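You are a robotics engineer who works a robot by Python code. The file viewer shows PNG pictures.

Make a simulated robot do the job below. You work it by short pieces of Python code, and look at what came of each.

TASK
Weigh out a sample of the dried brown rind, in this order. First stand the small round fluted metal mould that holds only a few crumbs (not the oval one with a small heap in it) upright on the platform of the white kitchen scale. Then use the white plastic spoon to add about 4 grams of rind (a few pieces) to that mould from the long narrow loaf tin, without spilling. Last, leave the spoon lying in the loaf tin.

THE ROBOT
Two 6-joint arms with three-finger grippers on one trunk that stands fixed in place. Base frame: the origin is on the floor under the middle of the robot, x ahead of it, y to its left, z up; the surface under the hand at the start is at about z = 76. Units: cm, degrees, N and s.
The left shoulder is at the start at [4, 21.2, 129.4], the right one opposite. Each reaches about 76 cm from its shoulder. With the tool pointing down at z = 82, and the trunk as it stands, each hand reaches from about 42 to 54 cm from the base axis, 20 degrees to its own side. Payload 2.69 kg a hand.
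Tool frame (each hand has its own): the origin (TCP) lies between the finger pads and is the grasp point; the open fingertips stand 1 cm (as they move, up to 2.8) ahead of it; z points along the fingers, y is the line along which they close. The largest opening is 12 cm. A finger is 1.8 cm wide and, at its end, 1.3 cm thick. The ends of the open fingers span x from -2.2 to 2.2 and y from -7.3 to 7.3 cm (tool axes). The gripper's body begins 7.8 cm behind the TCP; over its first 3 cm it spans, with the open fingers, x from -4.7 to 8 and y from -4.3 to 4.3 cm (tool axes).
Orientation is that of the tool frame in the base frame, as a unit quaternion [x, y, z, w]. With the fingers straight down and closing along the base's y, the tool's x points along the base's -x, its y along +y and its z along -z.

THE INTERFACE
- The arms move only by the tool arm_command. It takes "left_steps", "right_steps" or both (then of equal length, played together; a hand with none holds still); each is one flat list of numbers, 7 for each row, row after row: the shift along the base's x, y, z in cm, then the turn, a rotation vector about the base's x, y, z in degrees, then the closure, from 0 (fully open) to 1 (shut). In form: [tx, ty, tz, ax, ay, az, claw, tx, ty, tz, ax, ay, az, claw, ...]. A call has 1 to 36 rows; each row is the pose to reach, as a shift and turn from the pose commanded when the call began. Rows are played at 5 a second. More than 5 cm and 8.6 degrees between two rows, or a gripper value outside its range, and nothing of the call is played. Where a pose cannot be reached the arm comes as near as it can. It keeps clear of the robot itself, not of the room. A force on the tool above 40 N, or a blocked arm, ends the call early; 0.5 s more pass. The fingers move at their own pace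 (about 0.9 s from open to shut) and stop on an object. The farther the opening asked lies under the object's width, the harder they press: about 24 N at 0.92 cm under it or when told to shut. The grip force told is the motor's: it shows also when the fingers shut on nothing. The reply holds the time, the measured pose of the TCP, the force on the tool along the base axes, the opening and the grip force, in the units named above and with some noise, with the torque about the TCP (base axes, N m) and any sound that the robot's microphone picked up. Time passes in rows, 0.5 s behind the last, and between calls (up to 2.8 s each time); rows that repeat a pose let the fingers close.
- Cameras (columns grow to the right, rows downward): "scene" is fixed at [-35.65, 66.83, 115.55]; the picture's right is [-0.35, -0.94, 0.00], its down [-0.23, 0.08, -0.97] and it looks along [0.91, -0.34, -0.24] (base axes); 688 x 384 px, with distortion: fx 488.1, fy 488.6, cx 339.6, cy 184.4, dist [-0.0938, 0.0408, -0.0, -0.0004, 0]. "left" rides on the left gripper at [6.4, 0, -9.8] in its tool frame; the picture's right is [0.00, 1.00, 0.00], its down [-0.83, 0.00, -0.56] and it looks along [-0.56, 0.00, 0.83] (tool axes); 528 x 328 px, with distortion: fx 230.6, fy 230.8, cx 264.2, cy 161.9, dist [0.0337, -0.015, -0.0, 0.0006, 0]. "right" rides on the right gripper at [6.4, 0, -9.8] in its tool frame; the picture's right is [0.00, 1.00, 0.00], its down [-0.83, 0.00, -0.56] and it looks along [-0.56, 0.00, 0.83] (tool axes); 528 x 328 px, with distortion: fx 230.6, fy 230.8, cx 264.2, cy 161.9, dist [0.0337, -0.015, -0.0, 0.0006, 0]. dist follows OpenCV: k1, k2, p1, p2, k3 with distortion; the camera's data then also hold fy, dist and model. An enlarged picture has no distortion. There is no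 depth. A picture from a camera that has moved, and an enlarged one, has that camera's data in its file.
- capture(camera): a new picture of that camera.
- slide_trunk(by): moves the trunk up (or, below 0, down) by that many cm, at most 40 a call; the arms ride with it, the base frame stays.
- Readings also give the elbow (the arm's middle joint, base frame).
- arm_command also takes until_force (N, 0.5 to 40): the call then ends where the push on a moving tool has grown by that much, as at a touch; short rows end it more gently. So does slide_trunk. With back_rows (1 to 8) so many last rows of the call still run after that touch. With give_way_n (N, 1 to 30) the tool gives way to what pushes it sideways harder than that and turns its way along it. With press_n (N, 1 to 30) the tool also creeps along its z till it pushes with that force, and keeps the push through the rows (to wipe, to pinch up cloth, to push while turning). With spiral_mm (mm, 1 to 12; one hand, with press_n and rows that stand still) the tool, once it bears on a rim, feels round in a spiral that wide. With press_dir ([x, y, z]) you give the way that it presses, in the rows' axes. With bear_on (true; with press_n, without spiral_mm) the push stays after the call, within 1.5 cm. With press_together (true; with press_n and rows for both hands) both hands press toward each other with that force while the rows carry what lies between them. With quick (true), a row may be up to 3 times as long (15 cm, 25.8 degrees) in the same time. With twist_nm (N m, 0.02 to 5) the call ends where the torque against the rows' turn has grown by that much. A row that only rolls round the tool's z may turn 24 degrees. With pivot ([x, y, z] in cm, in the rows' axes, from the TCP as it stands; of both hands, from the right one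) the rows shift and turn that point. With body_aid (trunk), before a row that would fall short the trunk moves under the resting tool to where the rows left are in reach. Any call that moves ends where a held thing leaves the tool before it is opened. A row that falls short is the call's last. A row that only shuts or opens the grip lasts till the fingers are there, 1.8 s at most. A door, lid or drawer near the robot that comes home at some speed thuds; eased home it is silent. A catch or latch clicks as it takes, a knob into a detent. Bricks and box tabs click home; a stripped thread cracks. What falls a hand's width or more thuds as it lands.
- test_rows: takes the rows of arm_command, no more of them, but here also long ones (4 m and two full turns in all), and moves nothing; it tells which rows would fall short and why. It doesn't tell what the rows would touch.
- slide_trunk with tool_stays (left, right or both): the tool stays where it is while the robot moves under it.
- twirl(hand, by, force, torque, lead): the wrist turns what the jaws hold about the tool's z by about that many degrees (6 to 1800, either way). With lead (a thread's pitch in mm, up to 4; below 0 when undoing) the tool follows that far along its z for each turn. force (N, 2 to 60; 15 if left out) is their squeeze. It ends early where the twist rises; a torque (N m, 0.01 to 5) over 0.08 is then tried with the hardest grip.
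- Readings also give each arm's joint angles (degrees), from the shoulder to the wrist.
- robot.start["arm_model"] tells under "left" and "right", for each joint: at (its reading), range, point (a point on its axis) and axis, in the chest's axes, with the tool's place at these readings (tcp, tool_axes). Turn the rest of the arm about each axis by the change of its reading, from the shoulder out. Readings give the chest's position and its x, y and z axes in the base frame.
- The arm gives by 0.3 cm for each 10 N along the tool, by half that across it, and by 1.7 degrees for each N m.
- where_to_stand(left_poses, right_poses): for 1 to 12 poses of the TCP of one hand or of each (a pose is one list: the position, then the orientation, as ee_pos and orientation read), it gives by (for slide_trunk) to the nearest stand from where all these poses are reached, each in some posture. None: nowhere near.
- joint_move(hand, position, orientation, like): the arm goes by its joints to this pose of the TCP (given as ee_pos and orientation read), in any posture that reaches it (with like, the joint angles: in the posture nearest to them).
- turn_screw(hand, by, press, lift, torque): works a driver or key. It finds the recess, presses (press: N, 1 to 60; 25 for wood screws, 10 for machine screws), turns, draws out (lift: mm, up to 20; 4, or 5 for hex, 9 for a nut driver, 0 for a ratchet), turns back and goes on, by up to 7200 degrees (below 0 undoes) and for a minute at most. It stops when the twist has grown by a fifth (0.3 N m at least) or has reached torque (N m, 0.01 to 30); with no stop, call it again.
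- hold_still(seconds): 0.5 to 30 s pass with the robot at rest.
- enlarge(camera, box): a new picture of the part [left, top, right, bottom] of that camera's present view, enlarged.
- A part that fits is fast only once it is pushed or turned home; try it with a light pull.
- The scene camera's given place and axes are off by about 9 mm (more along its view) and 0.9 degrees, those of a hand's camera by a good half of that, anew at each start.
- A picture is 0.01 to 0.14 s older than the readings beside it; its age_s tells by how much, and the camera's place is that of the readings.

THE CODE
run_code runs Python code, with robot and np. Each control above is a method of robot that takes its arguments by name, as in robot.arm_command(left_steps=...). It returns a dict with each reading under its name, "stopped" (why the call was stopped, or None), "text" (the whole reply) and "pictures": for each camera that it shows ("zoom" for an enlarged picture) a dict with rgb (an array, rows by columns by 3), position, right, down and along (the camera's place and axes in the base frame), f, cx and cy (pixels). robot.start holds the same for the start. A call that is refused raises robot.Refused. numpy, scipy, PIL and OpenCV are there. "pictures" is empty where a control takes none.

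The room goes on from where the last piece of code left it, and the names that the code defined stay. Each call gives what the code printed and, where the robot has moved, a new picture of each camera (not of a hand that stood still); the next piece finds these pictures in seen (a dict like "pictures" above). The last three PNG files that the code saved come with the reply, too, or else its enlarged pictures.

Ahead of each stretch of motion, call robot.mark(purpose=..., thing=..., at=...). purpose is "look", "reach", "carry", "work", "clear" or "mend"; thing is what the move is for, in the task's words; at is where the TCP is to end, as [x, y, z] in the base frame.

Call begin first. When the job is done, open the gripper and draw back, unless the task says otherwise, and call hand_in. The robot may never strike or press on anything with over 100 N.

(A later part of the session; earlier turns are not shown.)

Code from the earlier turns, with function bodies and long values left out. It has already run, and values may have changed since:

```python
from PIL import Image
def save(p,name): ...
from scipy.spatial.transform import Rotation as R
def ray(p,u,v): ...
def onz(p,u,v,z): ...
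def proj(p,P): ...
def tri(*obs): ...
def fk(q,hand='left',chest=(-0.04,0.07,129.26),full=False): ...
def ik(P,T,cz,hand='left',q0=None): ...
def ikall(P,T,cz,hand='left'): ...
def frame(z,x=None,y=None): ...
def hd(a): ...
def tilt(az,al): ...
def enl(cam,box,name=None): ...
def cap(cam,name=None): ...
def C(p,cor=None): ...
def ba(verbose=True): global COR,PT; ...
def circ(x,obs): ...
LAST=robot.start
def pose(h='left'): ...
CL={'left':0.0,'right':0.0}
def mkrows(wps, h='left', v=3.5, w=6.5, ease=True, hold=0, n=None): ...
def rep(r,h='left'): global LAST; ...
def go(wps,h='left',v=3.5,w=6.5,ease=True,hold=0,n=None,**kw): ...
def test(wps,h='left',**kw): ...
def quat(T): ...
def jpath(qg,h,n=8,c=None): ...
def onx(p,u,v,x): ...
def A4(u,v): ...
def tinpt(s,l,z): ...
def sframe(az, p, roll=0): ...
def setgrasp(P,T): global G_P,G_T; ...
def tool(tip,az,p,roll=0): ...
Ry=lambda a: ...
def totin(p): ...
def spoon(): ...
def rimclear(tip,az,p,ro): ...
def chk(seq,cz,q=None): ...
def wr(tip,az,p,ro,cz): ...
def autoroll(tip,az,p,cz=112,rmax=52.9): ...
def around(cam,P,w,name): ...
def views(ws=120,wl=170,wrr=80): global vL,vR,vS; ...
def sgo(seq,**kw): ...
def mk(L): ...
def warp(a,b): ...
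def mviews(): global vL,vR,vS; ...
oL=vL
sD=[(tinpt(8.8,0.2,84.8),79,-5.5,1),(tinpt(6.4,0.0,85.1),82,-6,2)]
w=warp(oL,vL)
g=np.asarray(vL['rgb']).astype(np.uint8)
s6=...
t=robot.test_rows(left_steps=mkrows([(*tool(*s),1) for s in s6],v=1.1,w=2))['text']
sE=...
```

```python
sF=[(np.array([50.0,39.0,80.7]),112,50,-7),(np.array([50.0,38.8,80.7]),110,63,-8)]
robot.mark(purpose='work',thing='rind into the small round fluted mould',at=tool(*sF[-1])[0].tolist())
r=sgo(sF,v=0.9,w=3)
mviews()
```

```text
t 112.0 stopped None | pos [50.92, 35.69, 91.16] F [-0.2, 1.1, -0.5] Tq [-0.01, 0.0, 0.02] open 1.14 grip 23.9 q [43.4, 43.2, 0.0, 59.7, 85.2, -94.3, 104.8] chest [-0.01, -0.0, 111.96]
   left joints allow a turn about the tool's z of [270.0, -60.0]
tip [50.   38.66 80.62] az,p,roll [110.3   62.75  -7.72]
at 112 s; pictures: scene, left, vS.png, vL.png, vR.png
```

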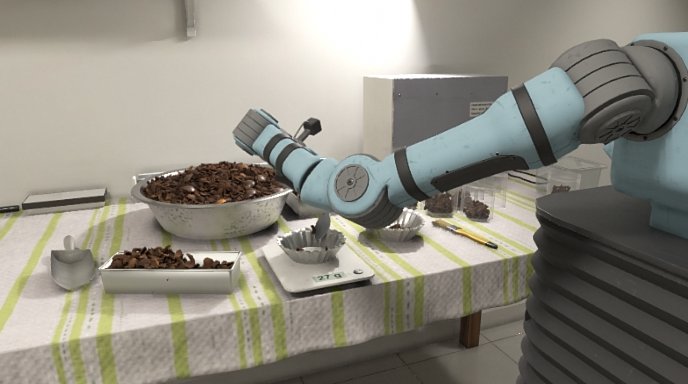

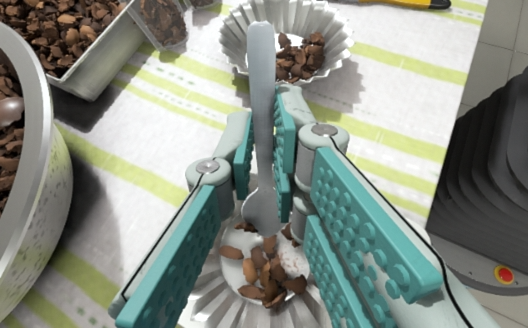

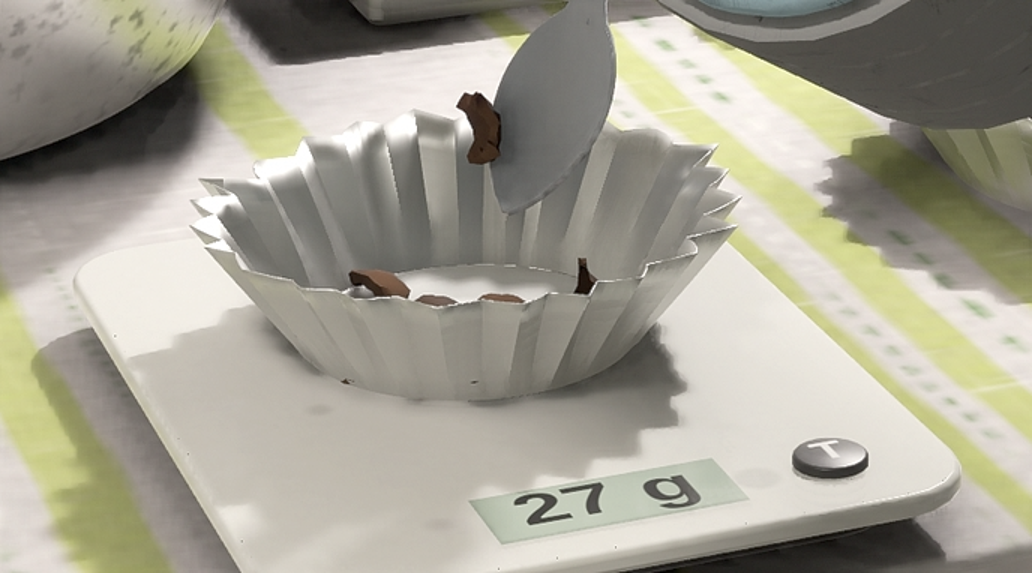

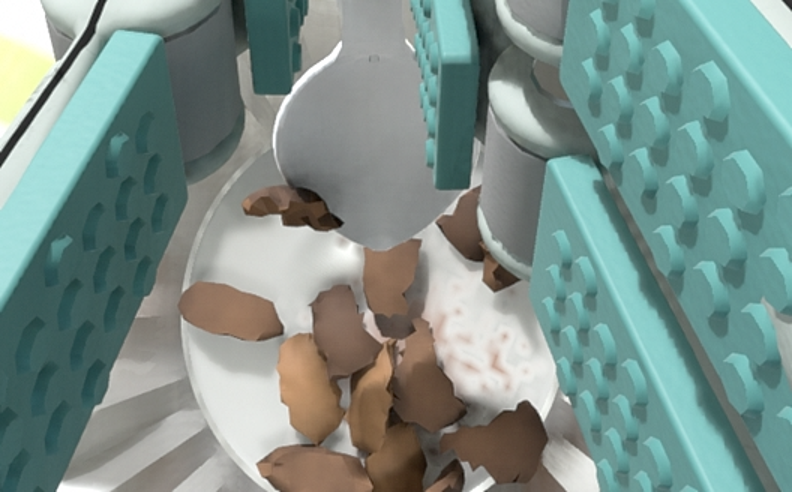

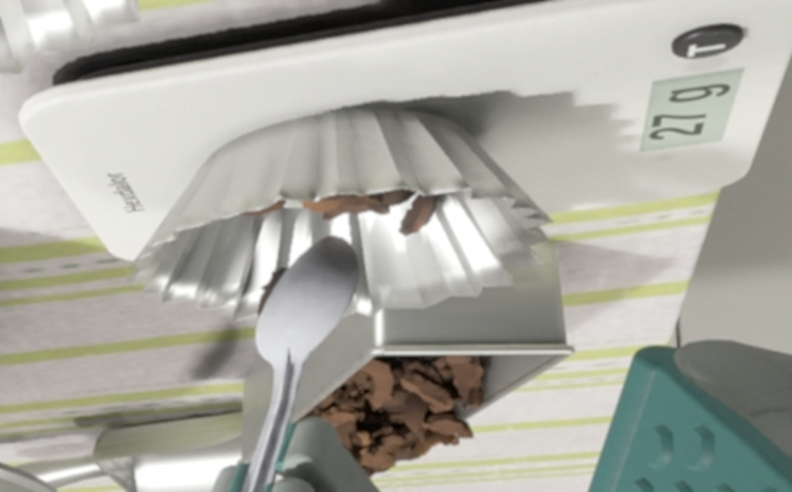

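```python
sG=[(np.array([49.8,39.4,81.8]),111,42,-7),(np.array([49.4,40.5,83.2]),112,24,-6),(np.array([49.0,41.8,84.4]),112,8,-2)]
chk(sG,112,q=np.array(LAST['left_joint angles']))
t=robot.test_rows(left_steps=mkrows([(*tool(*s),1) for s in sG],v=2.2,w=5.5))['text'];print(t)
```

```text
[-13.5 -10.   81.8] 111 42 -7 q [  50.   33.    0.   70.   57. -106.  114.] err 0.0 rim None elbow [24. 37. 98.]
[-12.6  -9.2  83.2] 112 24 -6 q [  55.   22.    0.   69.   30. -115.  111.] err 0.23 rim None elbow [28. 32. 99.]
[-11.6  -8.4  84.4] 112 8 -2 q [  63.   13.    0.   53.    5. -115.  102.] err 0.59 rim None elbow [ 31.  28. 102.]
left hand would fall short: row 10, 11, 12, 13 (row 10: joint 5 at its end (1 is at the shoulder); short by 0.4 cm and 6.0 degrees; the last pose is in reach with the trunk moved by 5.0 cm; with body_aid the robot looks for a place from which the rows are in reach)
at 112 s; pictures: scene
```

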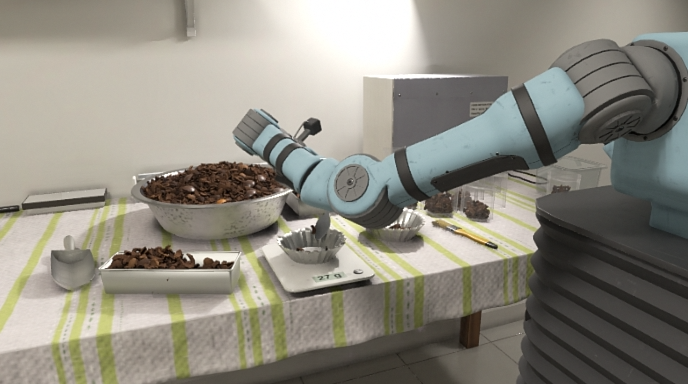

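```python
sG=[(np.array([49.9,39.2,81.6]),113,42,-9),(np.array([49.6,40.0,82.8]),118,24,-9),(np.array([49.0,41.3,84.0]),121,8,-8)]
sH=[(np.array([48.7,46,84.0]),115,8,-8),(np.array([48.3,51,83.7]),107,8,-8),(np.array([47.9,56,83.2]),97,8,-8),(tinpt(5.2,0,82.9),86,8,-8),(tinpt(8.8,0.2,82.3),78,8,-6)]
chk(sG+sH,112,q=np.array(LAST['left_joint angles']))
t=robot.test_rows(left_steps=mkrows([(*tool(*s),1) for s in sG+sH],v=2.2,w=5.5))['text'];print(t)
```

```text
[-13.7 -10.2  81.6] 113 42 -9 q [  47.   34.    0.   74.   57. -103.  118.] err 0.0 rim None elbow [24. 37. 97.]
[-13.   -9.6  82.8] 118 24 -9 q [  53.   21.    0.   73.   27. -113.  118.] err 0.0 rim None elbow [28. 32. 98.]
[-12.1  -8.6  84. ] 121 8 -8 q [  59.   12.    0.   61.    2. -113.  112.] err 0.0 rim None elbow [ 30.  27. 100.]
[-7.8 -6.5 84. ] 115 8 -8 q [  57.   19.    0.   63.    8. -114.  104.] err 0.0 rim None elbow [29. 31. 99.]
[-3.3 -4.3 83.7] 107 8 -8 q [  55.   26.    0.   64.   15. -113.   94.] err 0.0 rim None elbow [27. 34. 99.]
[ 1.2 -2.1 83.2] 97 8 -8 q [  52.   34.    0.   63.   23. -110.   81.] err 0.0 rim 1.8 elbow [25. 37. 99.]
[ 5.2 -0.  82.9] 86 8 -8 q [  51.   41.    0.   60.   30. -108.   66.] err 0.0 rim 2.38 elbow [ 23.  40. 100.]
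[ 8.8  0.2 82.3] 78 8 -6 q [  60.   42.    0.   41.   24. -102.   47.] err 0.0 rim 2.15 elbow [ 24.  41. 103.]
every row is in reach
at 112 s; pictures: scene
```

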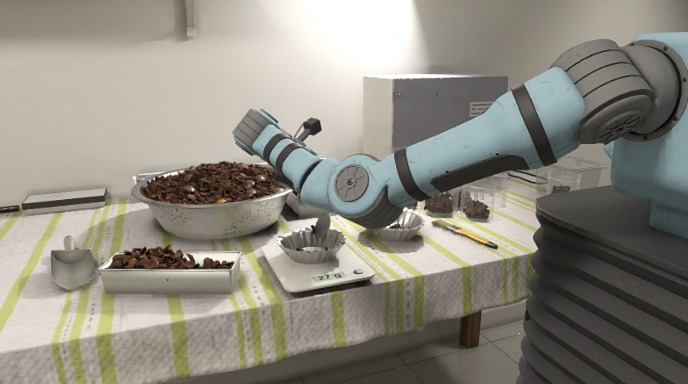

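```python
robot.mark(purpose='carry',thing='white plastic spoon',at=tool(*sH[-1])[0].tolist())
r=sgo(sG,v=2.2,w=5.5)
mviews()
```

```text
t 115.1 stopped None | pos [54.02, 32.24, 87.71] F [-0.7, -0.5, -0.5] Tq [0.0, 0.05, -0.01] open 1.14 grip 23.8 q [58.6, 12.4, 0.0, 61.9, 2.9, -113.8, 112.1] chest [-0.0, -0.03, 111.96]
   left joints allow a turn about the tool's z of [280.0, -60.0]
tip [48.86 41.26 84.15] az,p,roll [120.75   8.08  -7.89]
at 115 s; pictures: scene, left, vS.png, vL.png, vR.png
```

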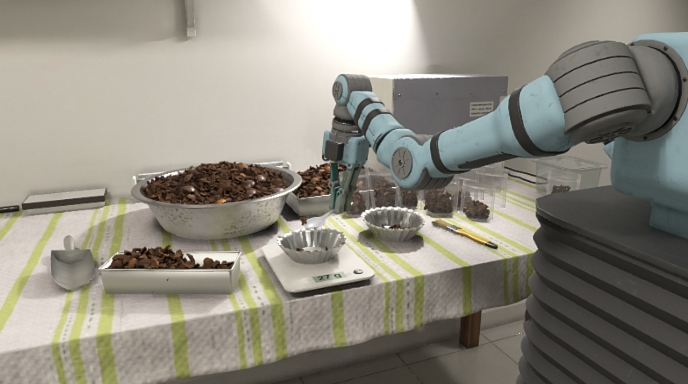

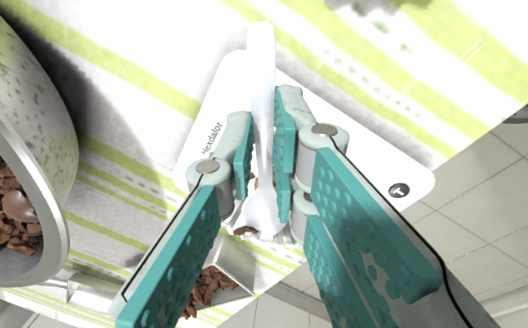

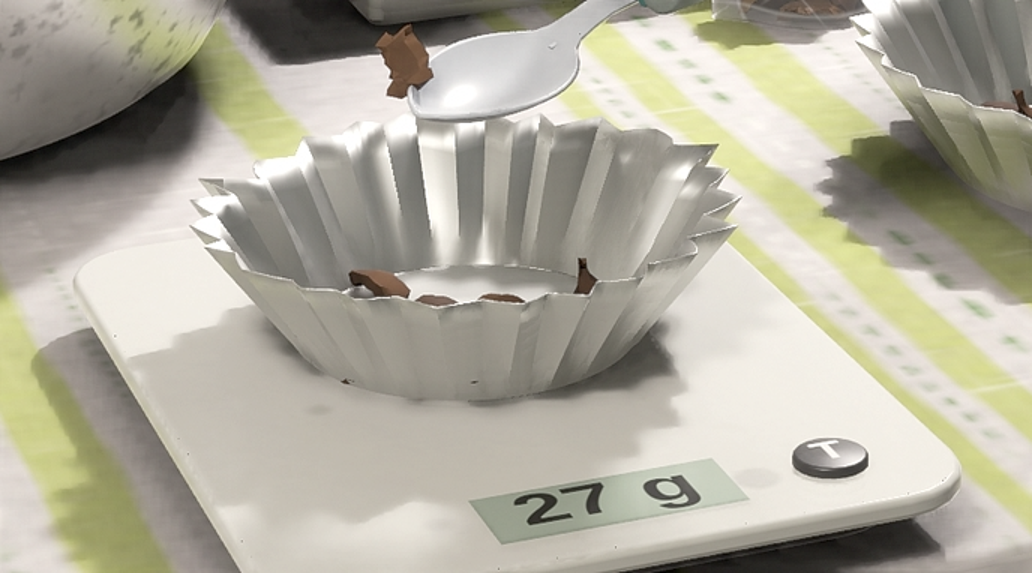

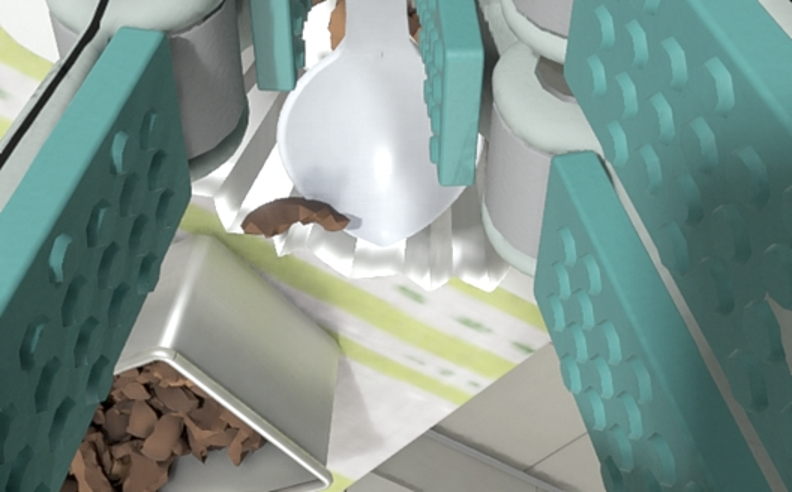

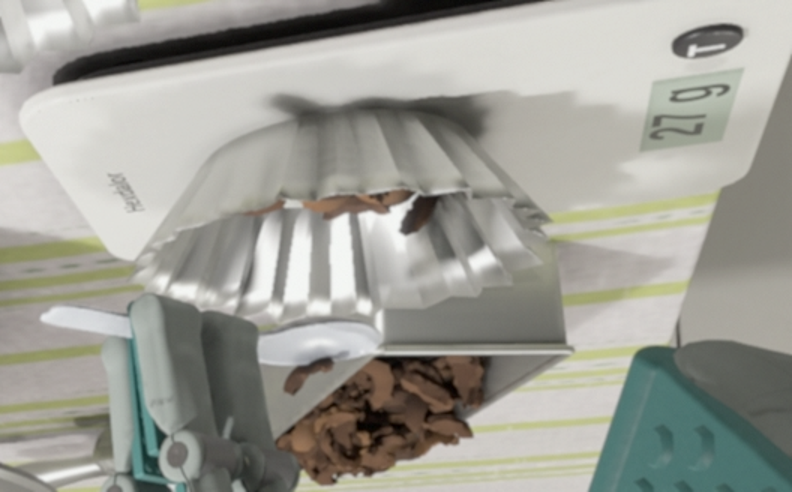

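```python
sH[-1]=(tinpt(8.3,0.5,82.4),79,8,-7)
robot.mark(purpose='carry',thing='white plastic spoon',at=tool(*sH[-1])[0].tolist())
r=sgo(sH,v=1.1,w=2.2)
views(ws=170,wl=200)
```

```text
t 121.2 stopped None | pos [46.0, 53.45, 85.91] F [-0.2, -0.3, -0.8] Tq [-0.04, 0.02, -0.02] open 1.14 grip 23.9 q [56.2, 42.5, 0.0, 46.5, 27.0, -102.6, 50.5] chest [-0.0, -0.01, 111.96]
   left joints allow a turn about the tool's z of [220.0, -120.0]
tip [48.14 63.63 82.38] tin [ 8.37  0.51 82.38] az,p,roll [78.88  7.9  -6.76]
pred tip x1.5 [array([437.28, 298.45]), array([398.2 , 247.77]), array([380.96, 252.15])]
at 121 s; pictures: scene, left, vS.png, vL.png, vR.png
```

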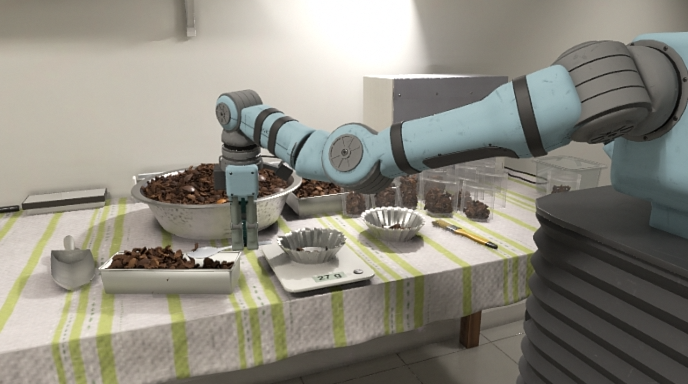

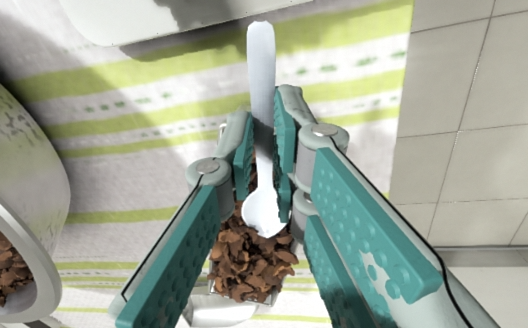

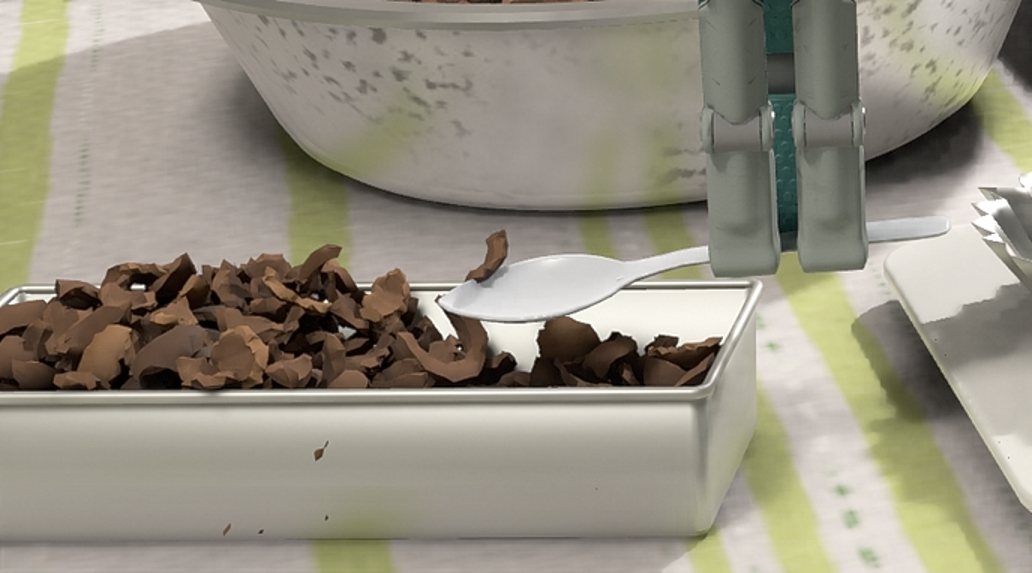

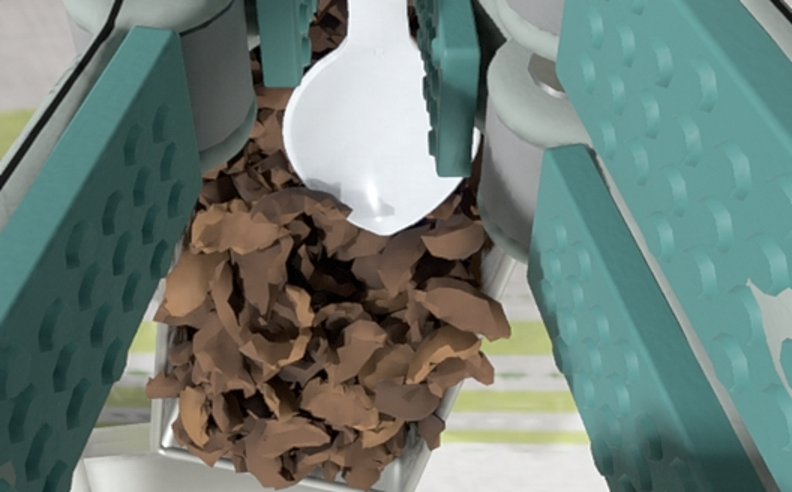

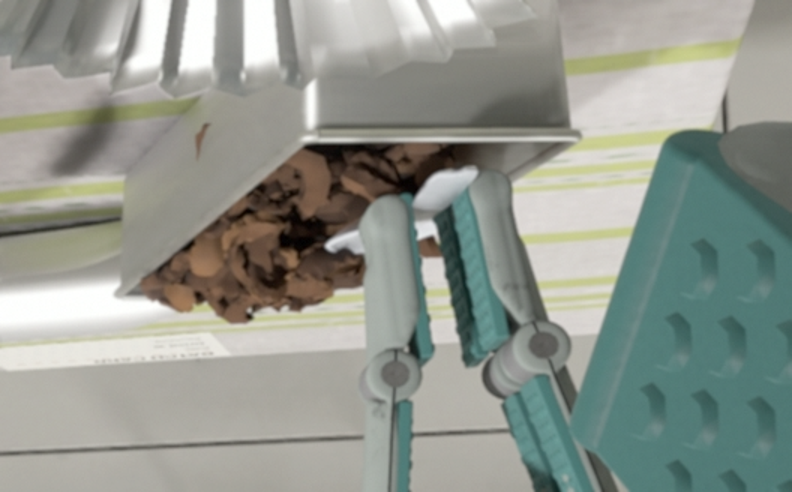

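```python
sI=mk([(9.2,0.7,80.7,78,11),(10.3,0.85,80.15,77.5,11.3),(11.3,0.9,80.05,77,10.4)])
chk(sI,112)
robot.mark(purpose='carry',thing='white plastic spoon into the loaf tin',at=tool(*sI[-1])[0].tolist())
r=sgo(sI,v=0.35,w=2,until_force=2.5)
views(ws=170,wl=200)
```

```text
[ 9.2  0.7 80.7] 78 11 -6.7 q [ 65.  42.   0.  30.  23. -97.  43.] err 0.0 rim 1.0 elbow [ 25.  41. 105.]
[10.3  0.9 80.2] 77.5 11.3 -11.1 q [ 63.  45.   0.  30.  29. -93.  41.] err 0.0 rim 0.41 elbow [ 24.  42. 105.]
[11.3  0.9 80. ] 77 10.4 -13.7 q [ 61.  46.   0.  30.  32. -90.  40.] err 0.0 rim 0.11 elbow [ 23.  42. 105.]
t 124.3 stopped None | pos [46.29, 56.66, 83.92] F [0.3, -1.2, 0.8] Tq [0.0, 0.03, 0.02] open 1.14 grip 23.6 q [60.8, 46.0, 0.0, 29.8, 32.6, -89.9, 40.0] chest [-0.02, -0.0, 111.96]
   left joints allow a turn about the tool's z of [210.0, -130.0]
tip [49.02 66.55 79.98] tin [11.4   0.78 79.98] az,p,roll [ 76.82  10.35 -14.26]
pred tip x1.5 [array([438.62, 301.04]), array([398.36, 247.4 ]), array([383.99, 249.03])]
at 126 s; pictures: scene, left, vS.png, vL.png, vR.png
```

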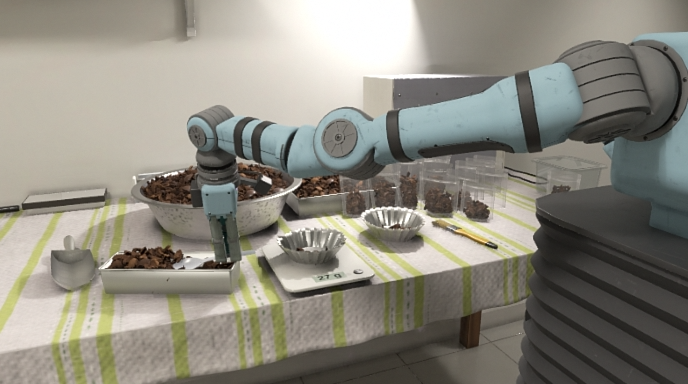

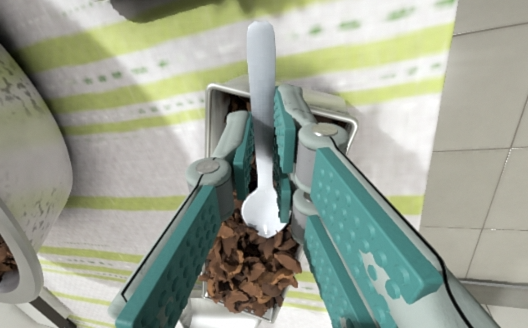

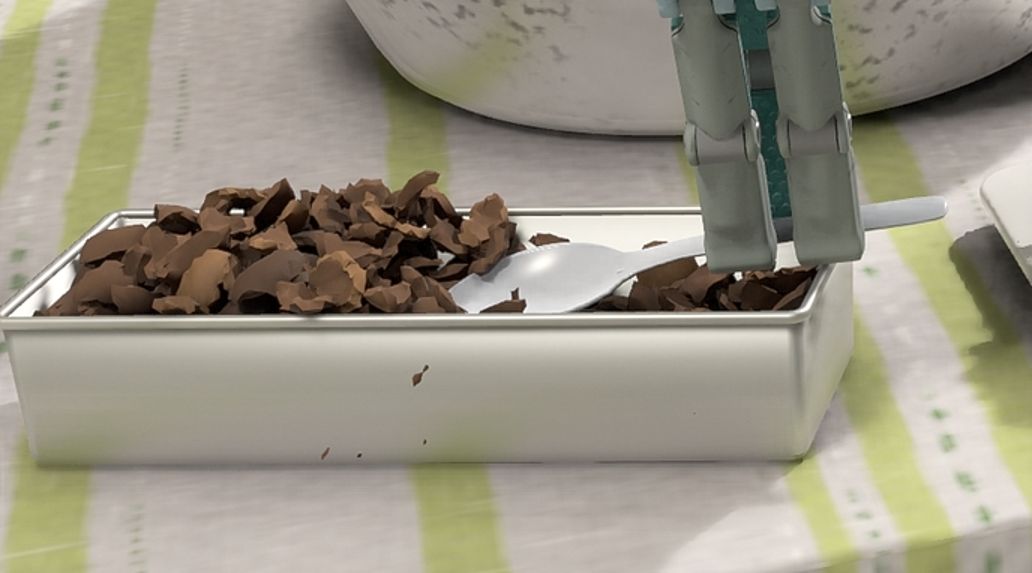

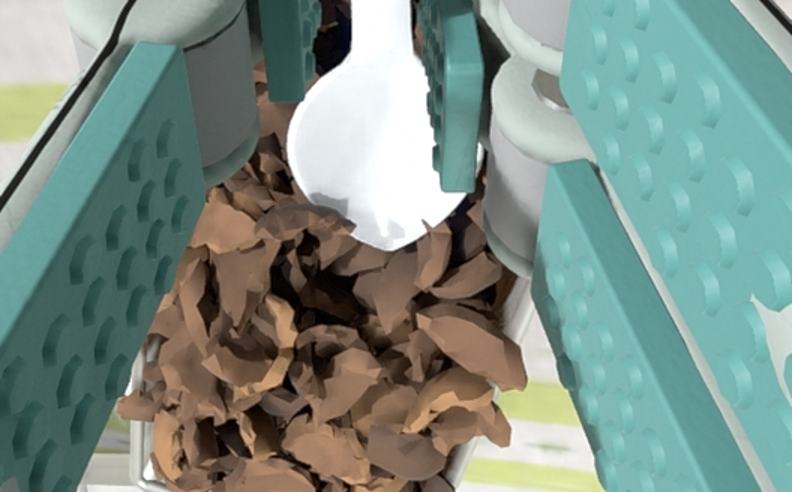

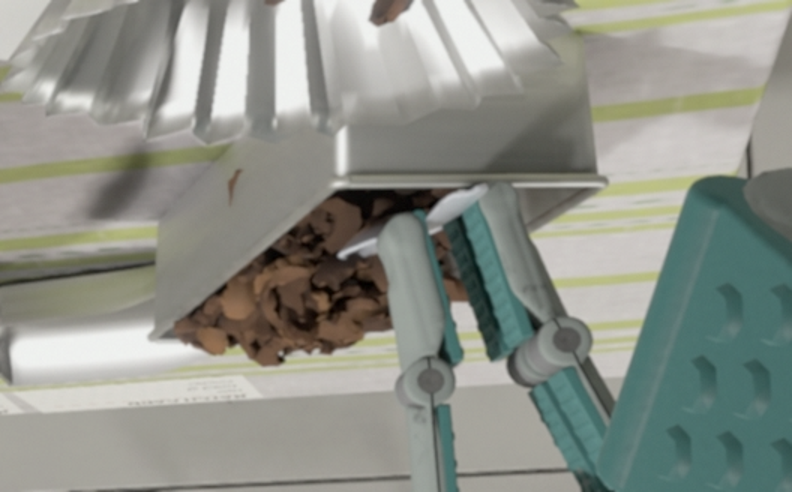

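```python
P,T=pose()
up=P+[0,0,0.2]-4.5*T[:,2]
Tf=R.from_rotvec(hd(130)*np.radians(-22)).as_matrix()@T; Pf=np.array([41,51,95.])
wp=[(up,T,0.8),(Pf,Tf,0.0)]
CL['left']=0.83
t=robot.test_rows(left_steps=mkrows(wp,v=1.8,w=4))['text'];print(t)
if 'every row' in t:
    robot.mark(purpose='clear',thing='white plastic spoon',at=Pf.tolist())
    rep(robot.arm_command(left_steps=[0,0,0.15,0,0,0,0.83]))
    r=go(wp,v=1.8,w=4)
    t1=around('scene',tinpt(9,0,80.5),200,'t1.png')
    t2=around('scene',[46,42,80],150,'t2.png')
    t3=around('left',tinpt(8,0,80.5),300,'t3.png')
else: CL['left']=1.0
```

```text
left hand would fall short: row 11 (row 11: the arm can't take that pose from this posture; short by 0.7 cm and 2.0 degrees; the last pose is in reach with the trunk moved by -5.0 cm; with body_aid the robot looks for a place from which the rows are in reach)
at 129 s; pictures: scene
```

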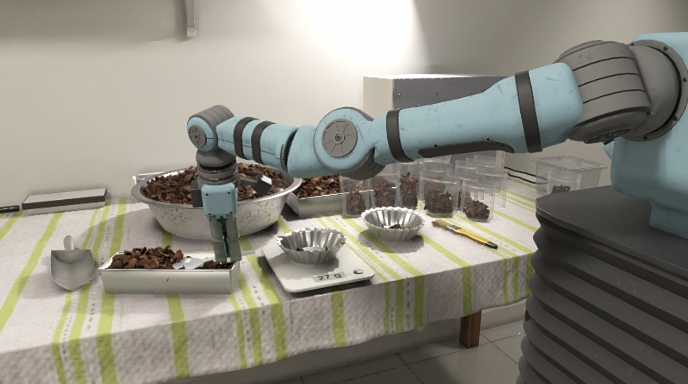

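```python
ok=False
for Pf,ang in (([45,52,95.],14),([46,51,95.],16),([45,53,93.],10)):
    Pf=np.array(Pf); Tf=R.from_rotvec(hd(130)*np.radians(-ang)).as_matrix()@T
    wp=[(up,T,0.8),(Pf,Tf,0.0)]; CL['left']=0.83
    t=robot.test_rows(left_steps=mkrows(wp,v=1.6,w=4))['text'];print(Pf,t)
    if 'every row' in t: ok=True;break
if ok:
    robot.mark(purpose='clear',thing='white plastic spoon',at=Pf.tolist())
    rep(robot.arm_command(left_steps=[0,0,0.15,0,0,0,0.83]))
    r=go(wp,v=1.6,w=4)
    t1=around('scene',tinpt(9,0,80.5),200,'t1.png')
    t2=around('scene',[46,42,80],150,'t2.png')
    t3=around('left',tinpt(8,0,80.5),300,'t3.png')
else: CL['left']=1.0
```

```text
[45. 52. 95.] every row is in reach
t 132.9 stopped None | pos [46.29, 56.53, 84.26] F [1.2, -0.2, 1.1] Tq [-0.02, -0.04, 0.01] open 2.03 grip 0.1 q [60.3, 46.2, 0.0, 30.8, 33.1, -90.4, 40.4] chest [-0.01, -0.01, 111.96]
   left joints allow a turn about the tool's z of [210.0, -130.0]
t 135.5 stopped None | pos [44.91, 52.06, 94.77] F [-0.2, 1.0, -0.2] Tq [0.0, -0.04, -0.03] open 11.99 grip 0.2 q [40.1, 57.6, 0.0, 83.9, 52.0, -102.3, 69.6] chest [-0.02, -0.0, 111.96]
   left joints allow a turn about the tool's z of [240.0, -100.0]
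at 136 s; pictures: scene, left, t1.png, t2.png, t3.png
```

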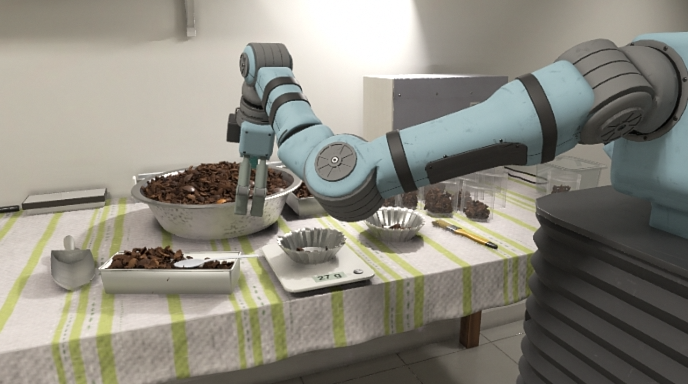

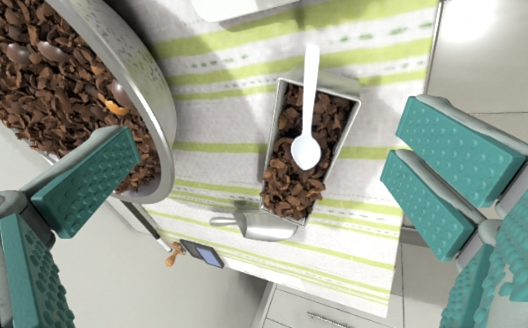

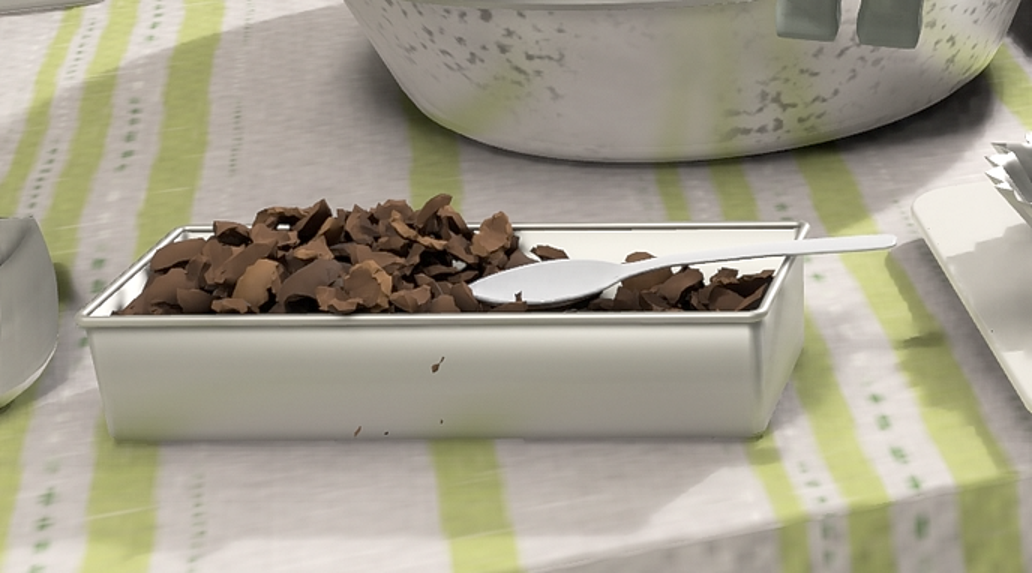

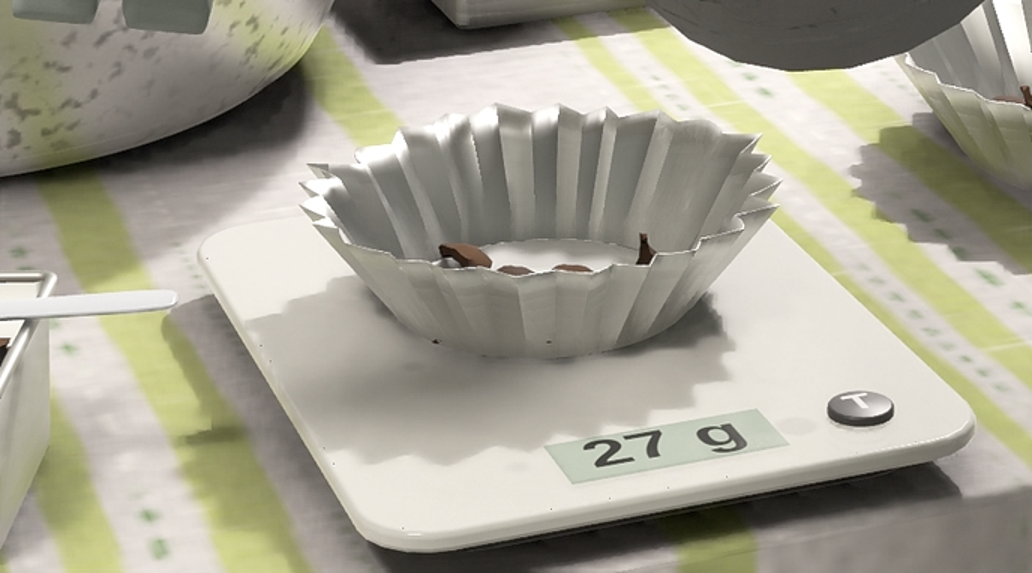

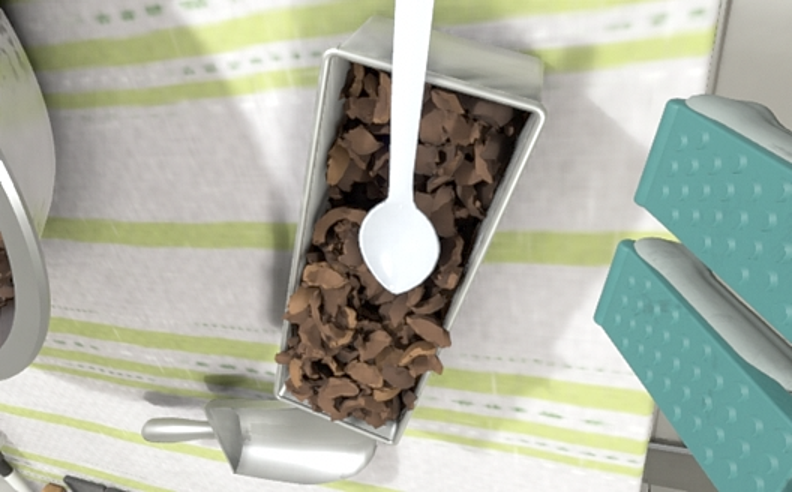

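```python
for nm,a,b in [('tip',(469,287),(396,294)),('neck',(615,275),(400,203)),('tinNR',(760,316),(542,108)),('tinFR',(807,226),(329,53))]:
    X,e=tri((C(t1),a[0]/1.5,a[1]/1.5),(C(t3),b[0]/1.5,b[1]/1.5)); print(nm,X,totin(X),e)
print(PT['tinNR'],PT['tinFR'])
o=t1
rep(robot.hold_still(seconds=1.5))
t1=around('scene',tinpt(9,0,80.5),200,'t1.png')
g=np.asarray(t1['rgb']).astype(np.uint8)
Image.fromarray(np.hstack([g,np.clip(np.abs(warp(o,t1).astype(int)-g)*3,0,255).astype(np.uint8)])).save('dS.png')
a=np.asarray(robot.start['pictures']['scene']['rgb']).astype(np.uint8); b=np.asarray(cap('scene')['rgb']).astype(np.uint8)
Image.fromarray(np.vstack([a[140:330,:560],b[140:330,:560]])).resize((1120,760),Image.BICUBIC).save('cmp.png')
t2=around('right',[50,42,79],190,'t2.png')
```

```text
tip [48.97 65.99 80.51] [10.86  0.62 80.51] [0.02, 0.02]
neck [48.16 60.96 80.38] [ 5.89 -0.5  80.38] [0.11, 0.11]
tinNR [42.48 56.76 80.56] [-0.12  3.22 80.56] [0.04, 0.04]
tinFR [49.74 53.96 80.62] [-0.02 -4.56 80.62] [0.06, 0.06]
[41.71 56.55 80.62] [48.94 53.56 80.65]
t 137.7 stopped None | pos [44.92, 52.1, 94.8] F [0.4, -0.4, -1.2] Tq [0.0, 0.01, 0.01] open 11.99 grip 0.1 q [40.3, 57.6, 0.0, 83.6, 52.1, -102.4, 69.4] chest [-0.01, -0.0, 111.96]
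   left_mean force [-0.04, 0.16, -0.12]
   right_mean force [-0.03, -0.12, -0.02]
at 138 s; pictures: scene, dS.png, cmp.png, t2.png
```

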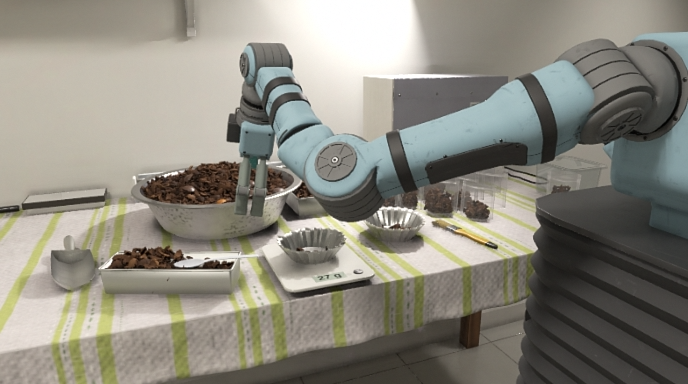

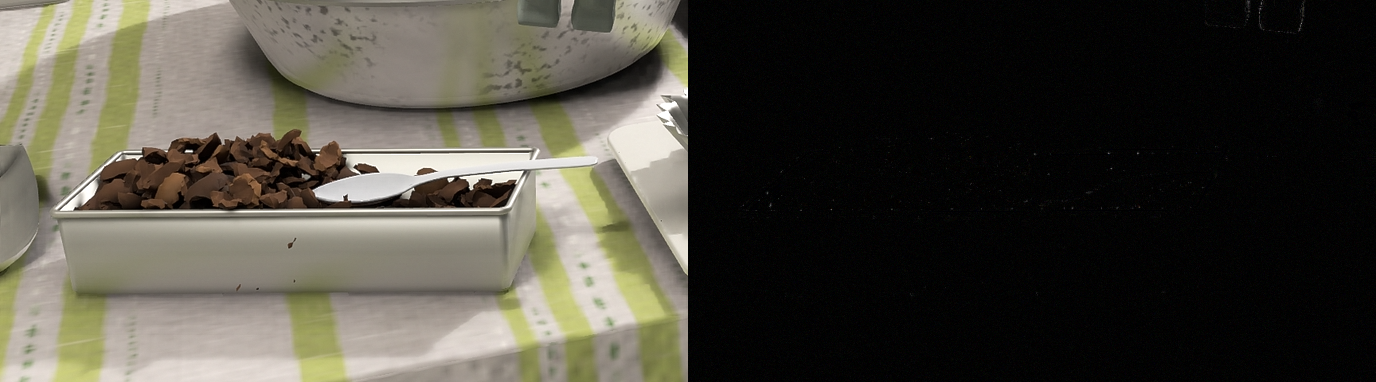

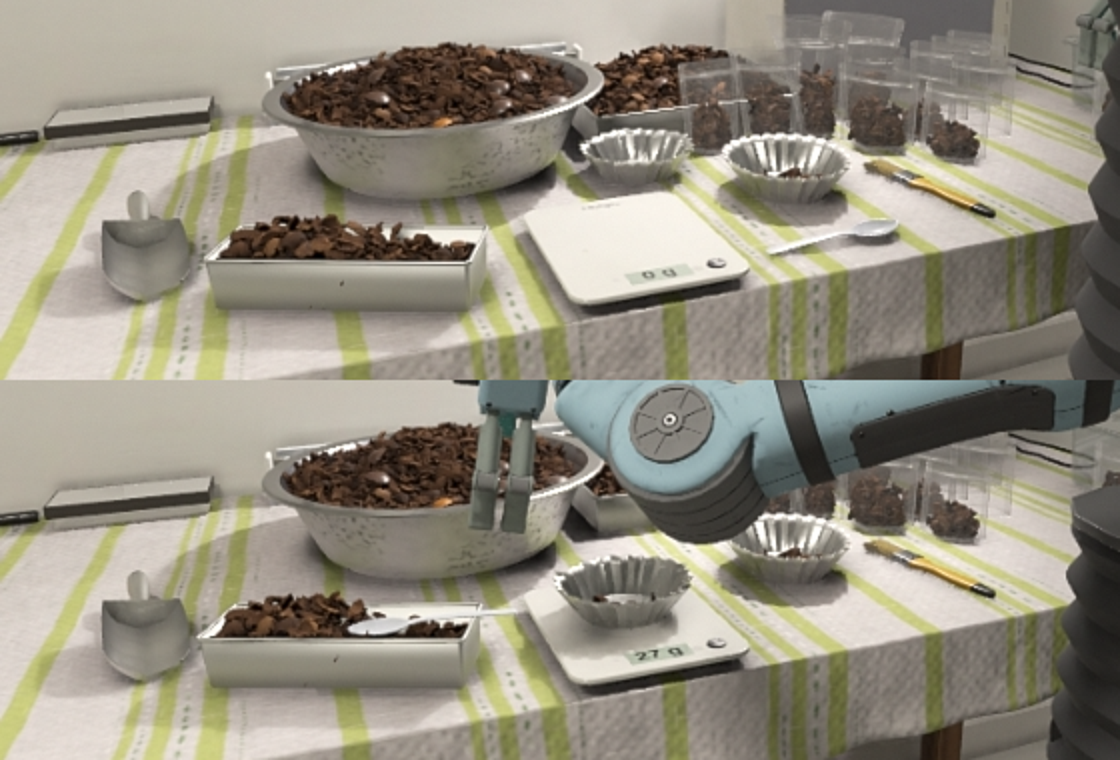

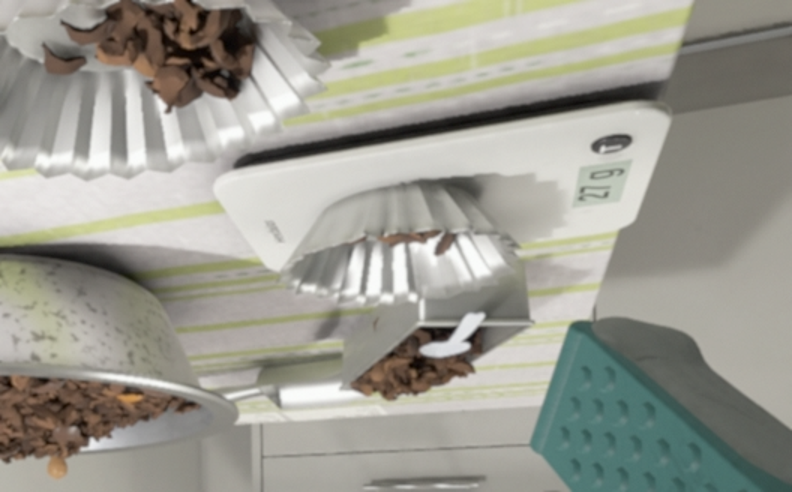

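Request:
hand_in()

```text
Handed in.
```

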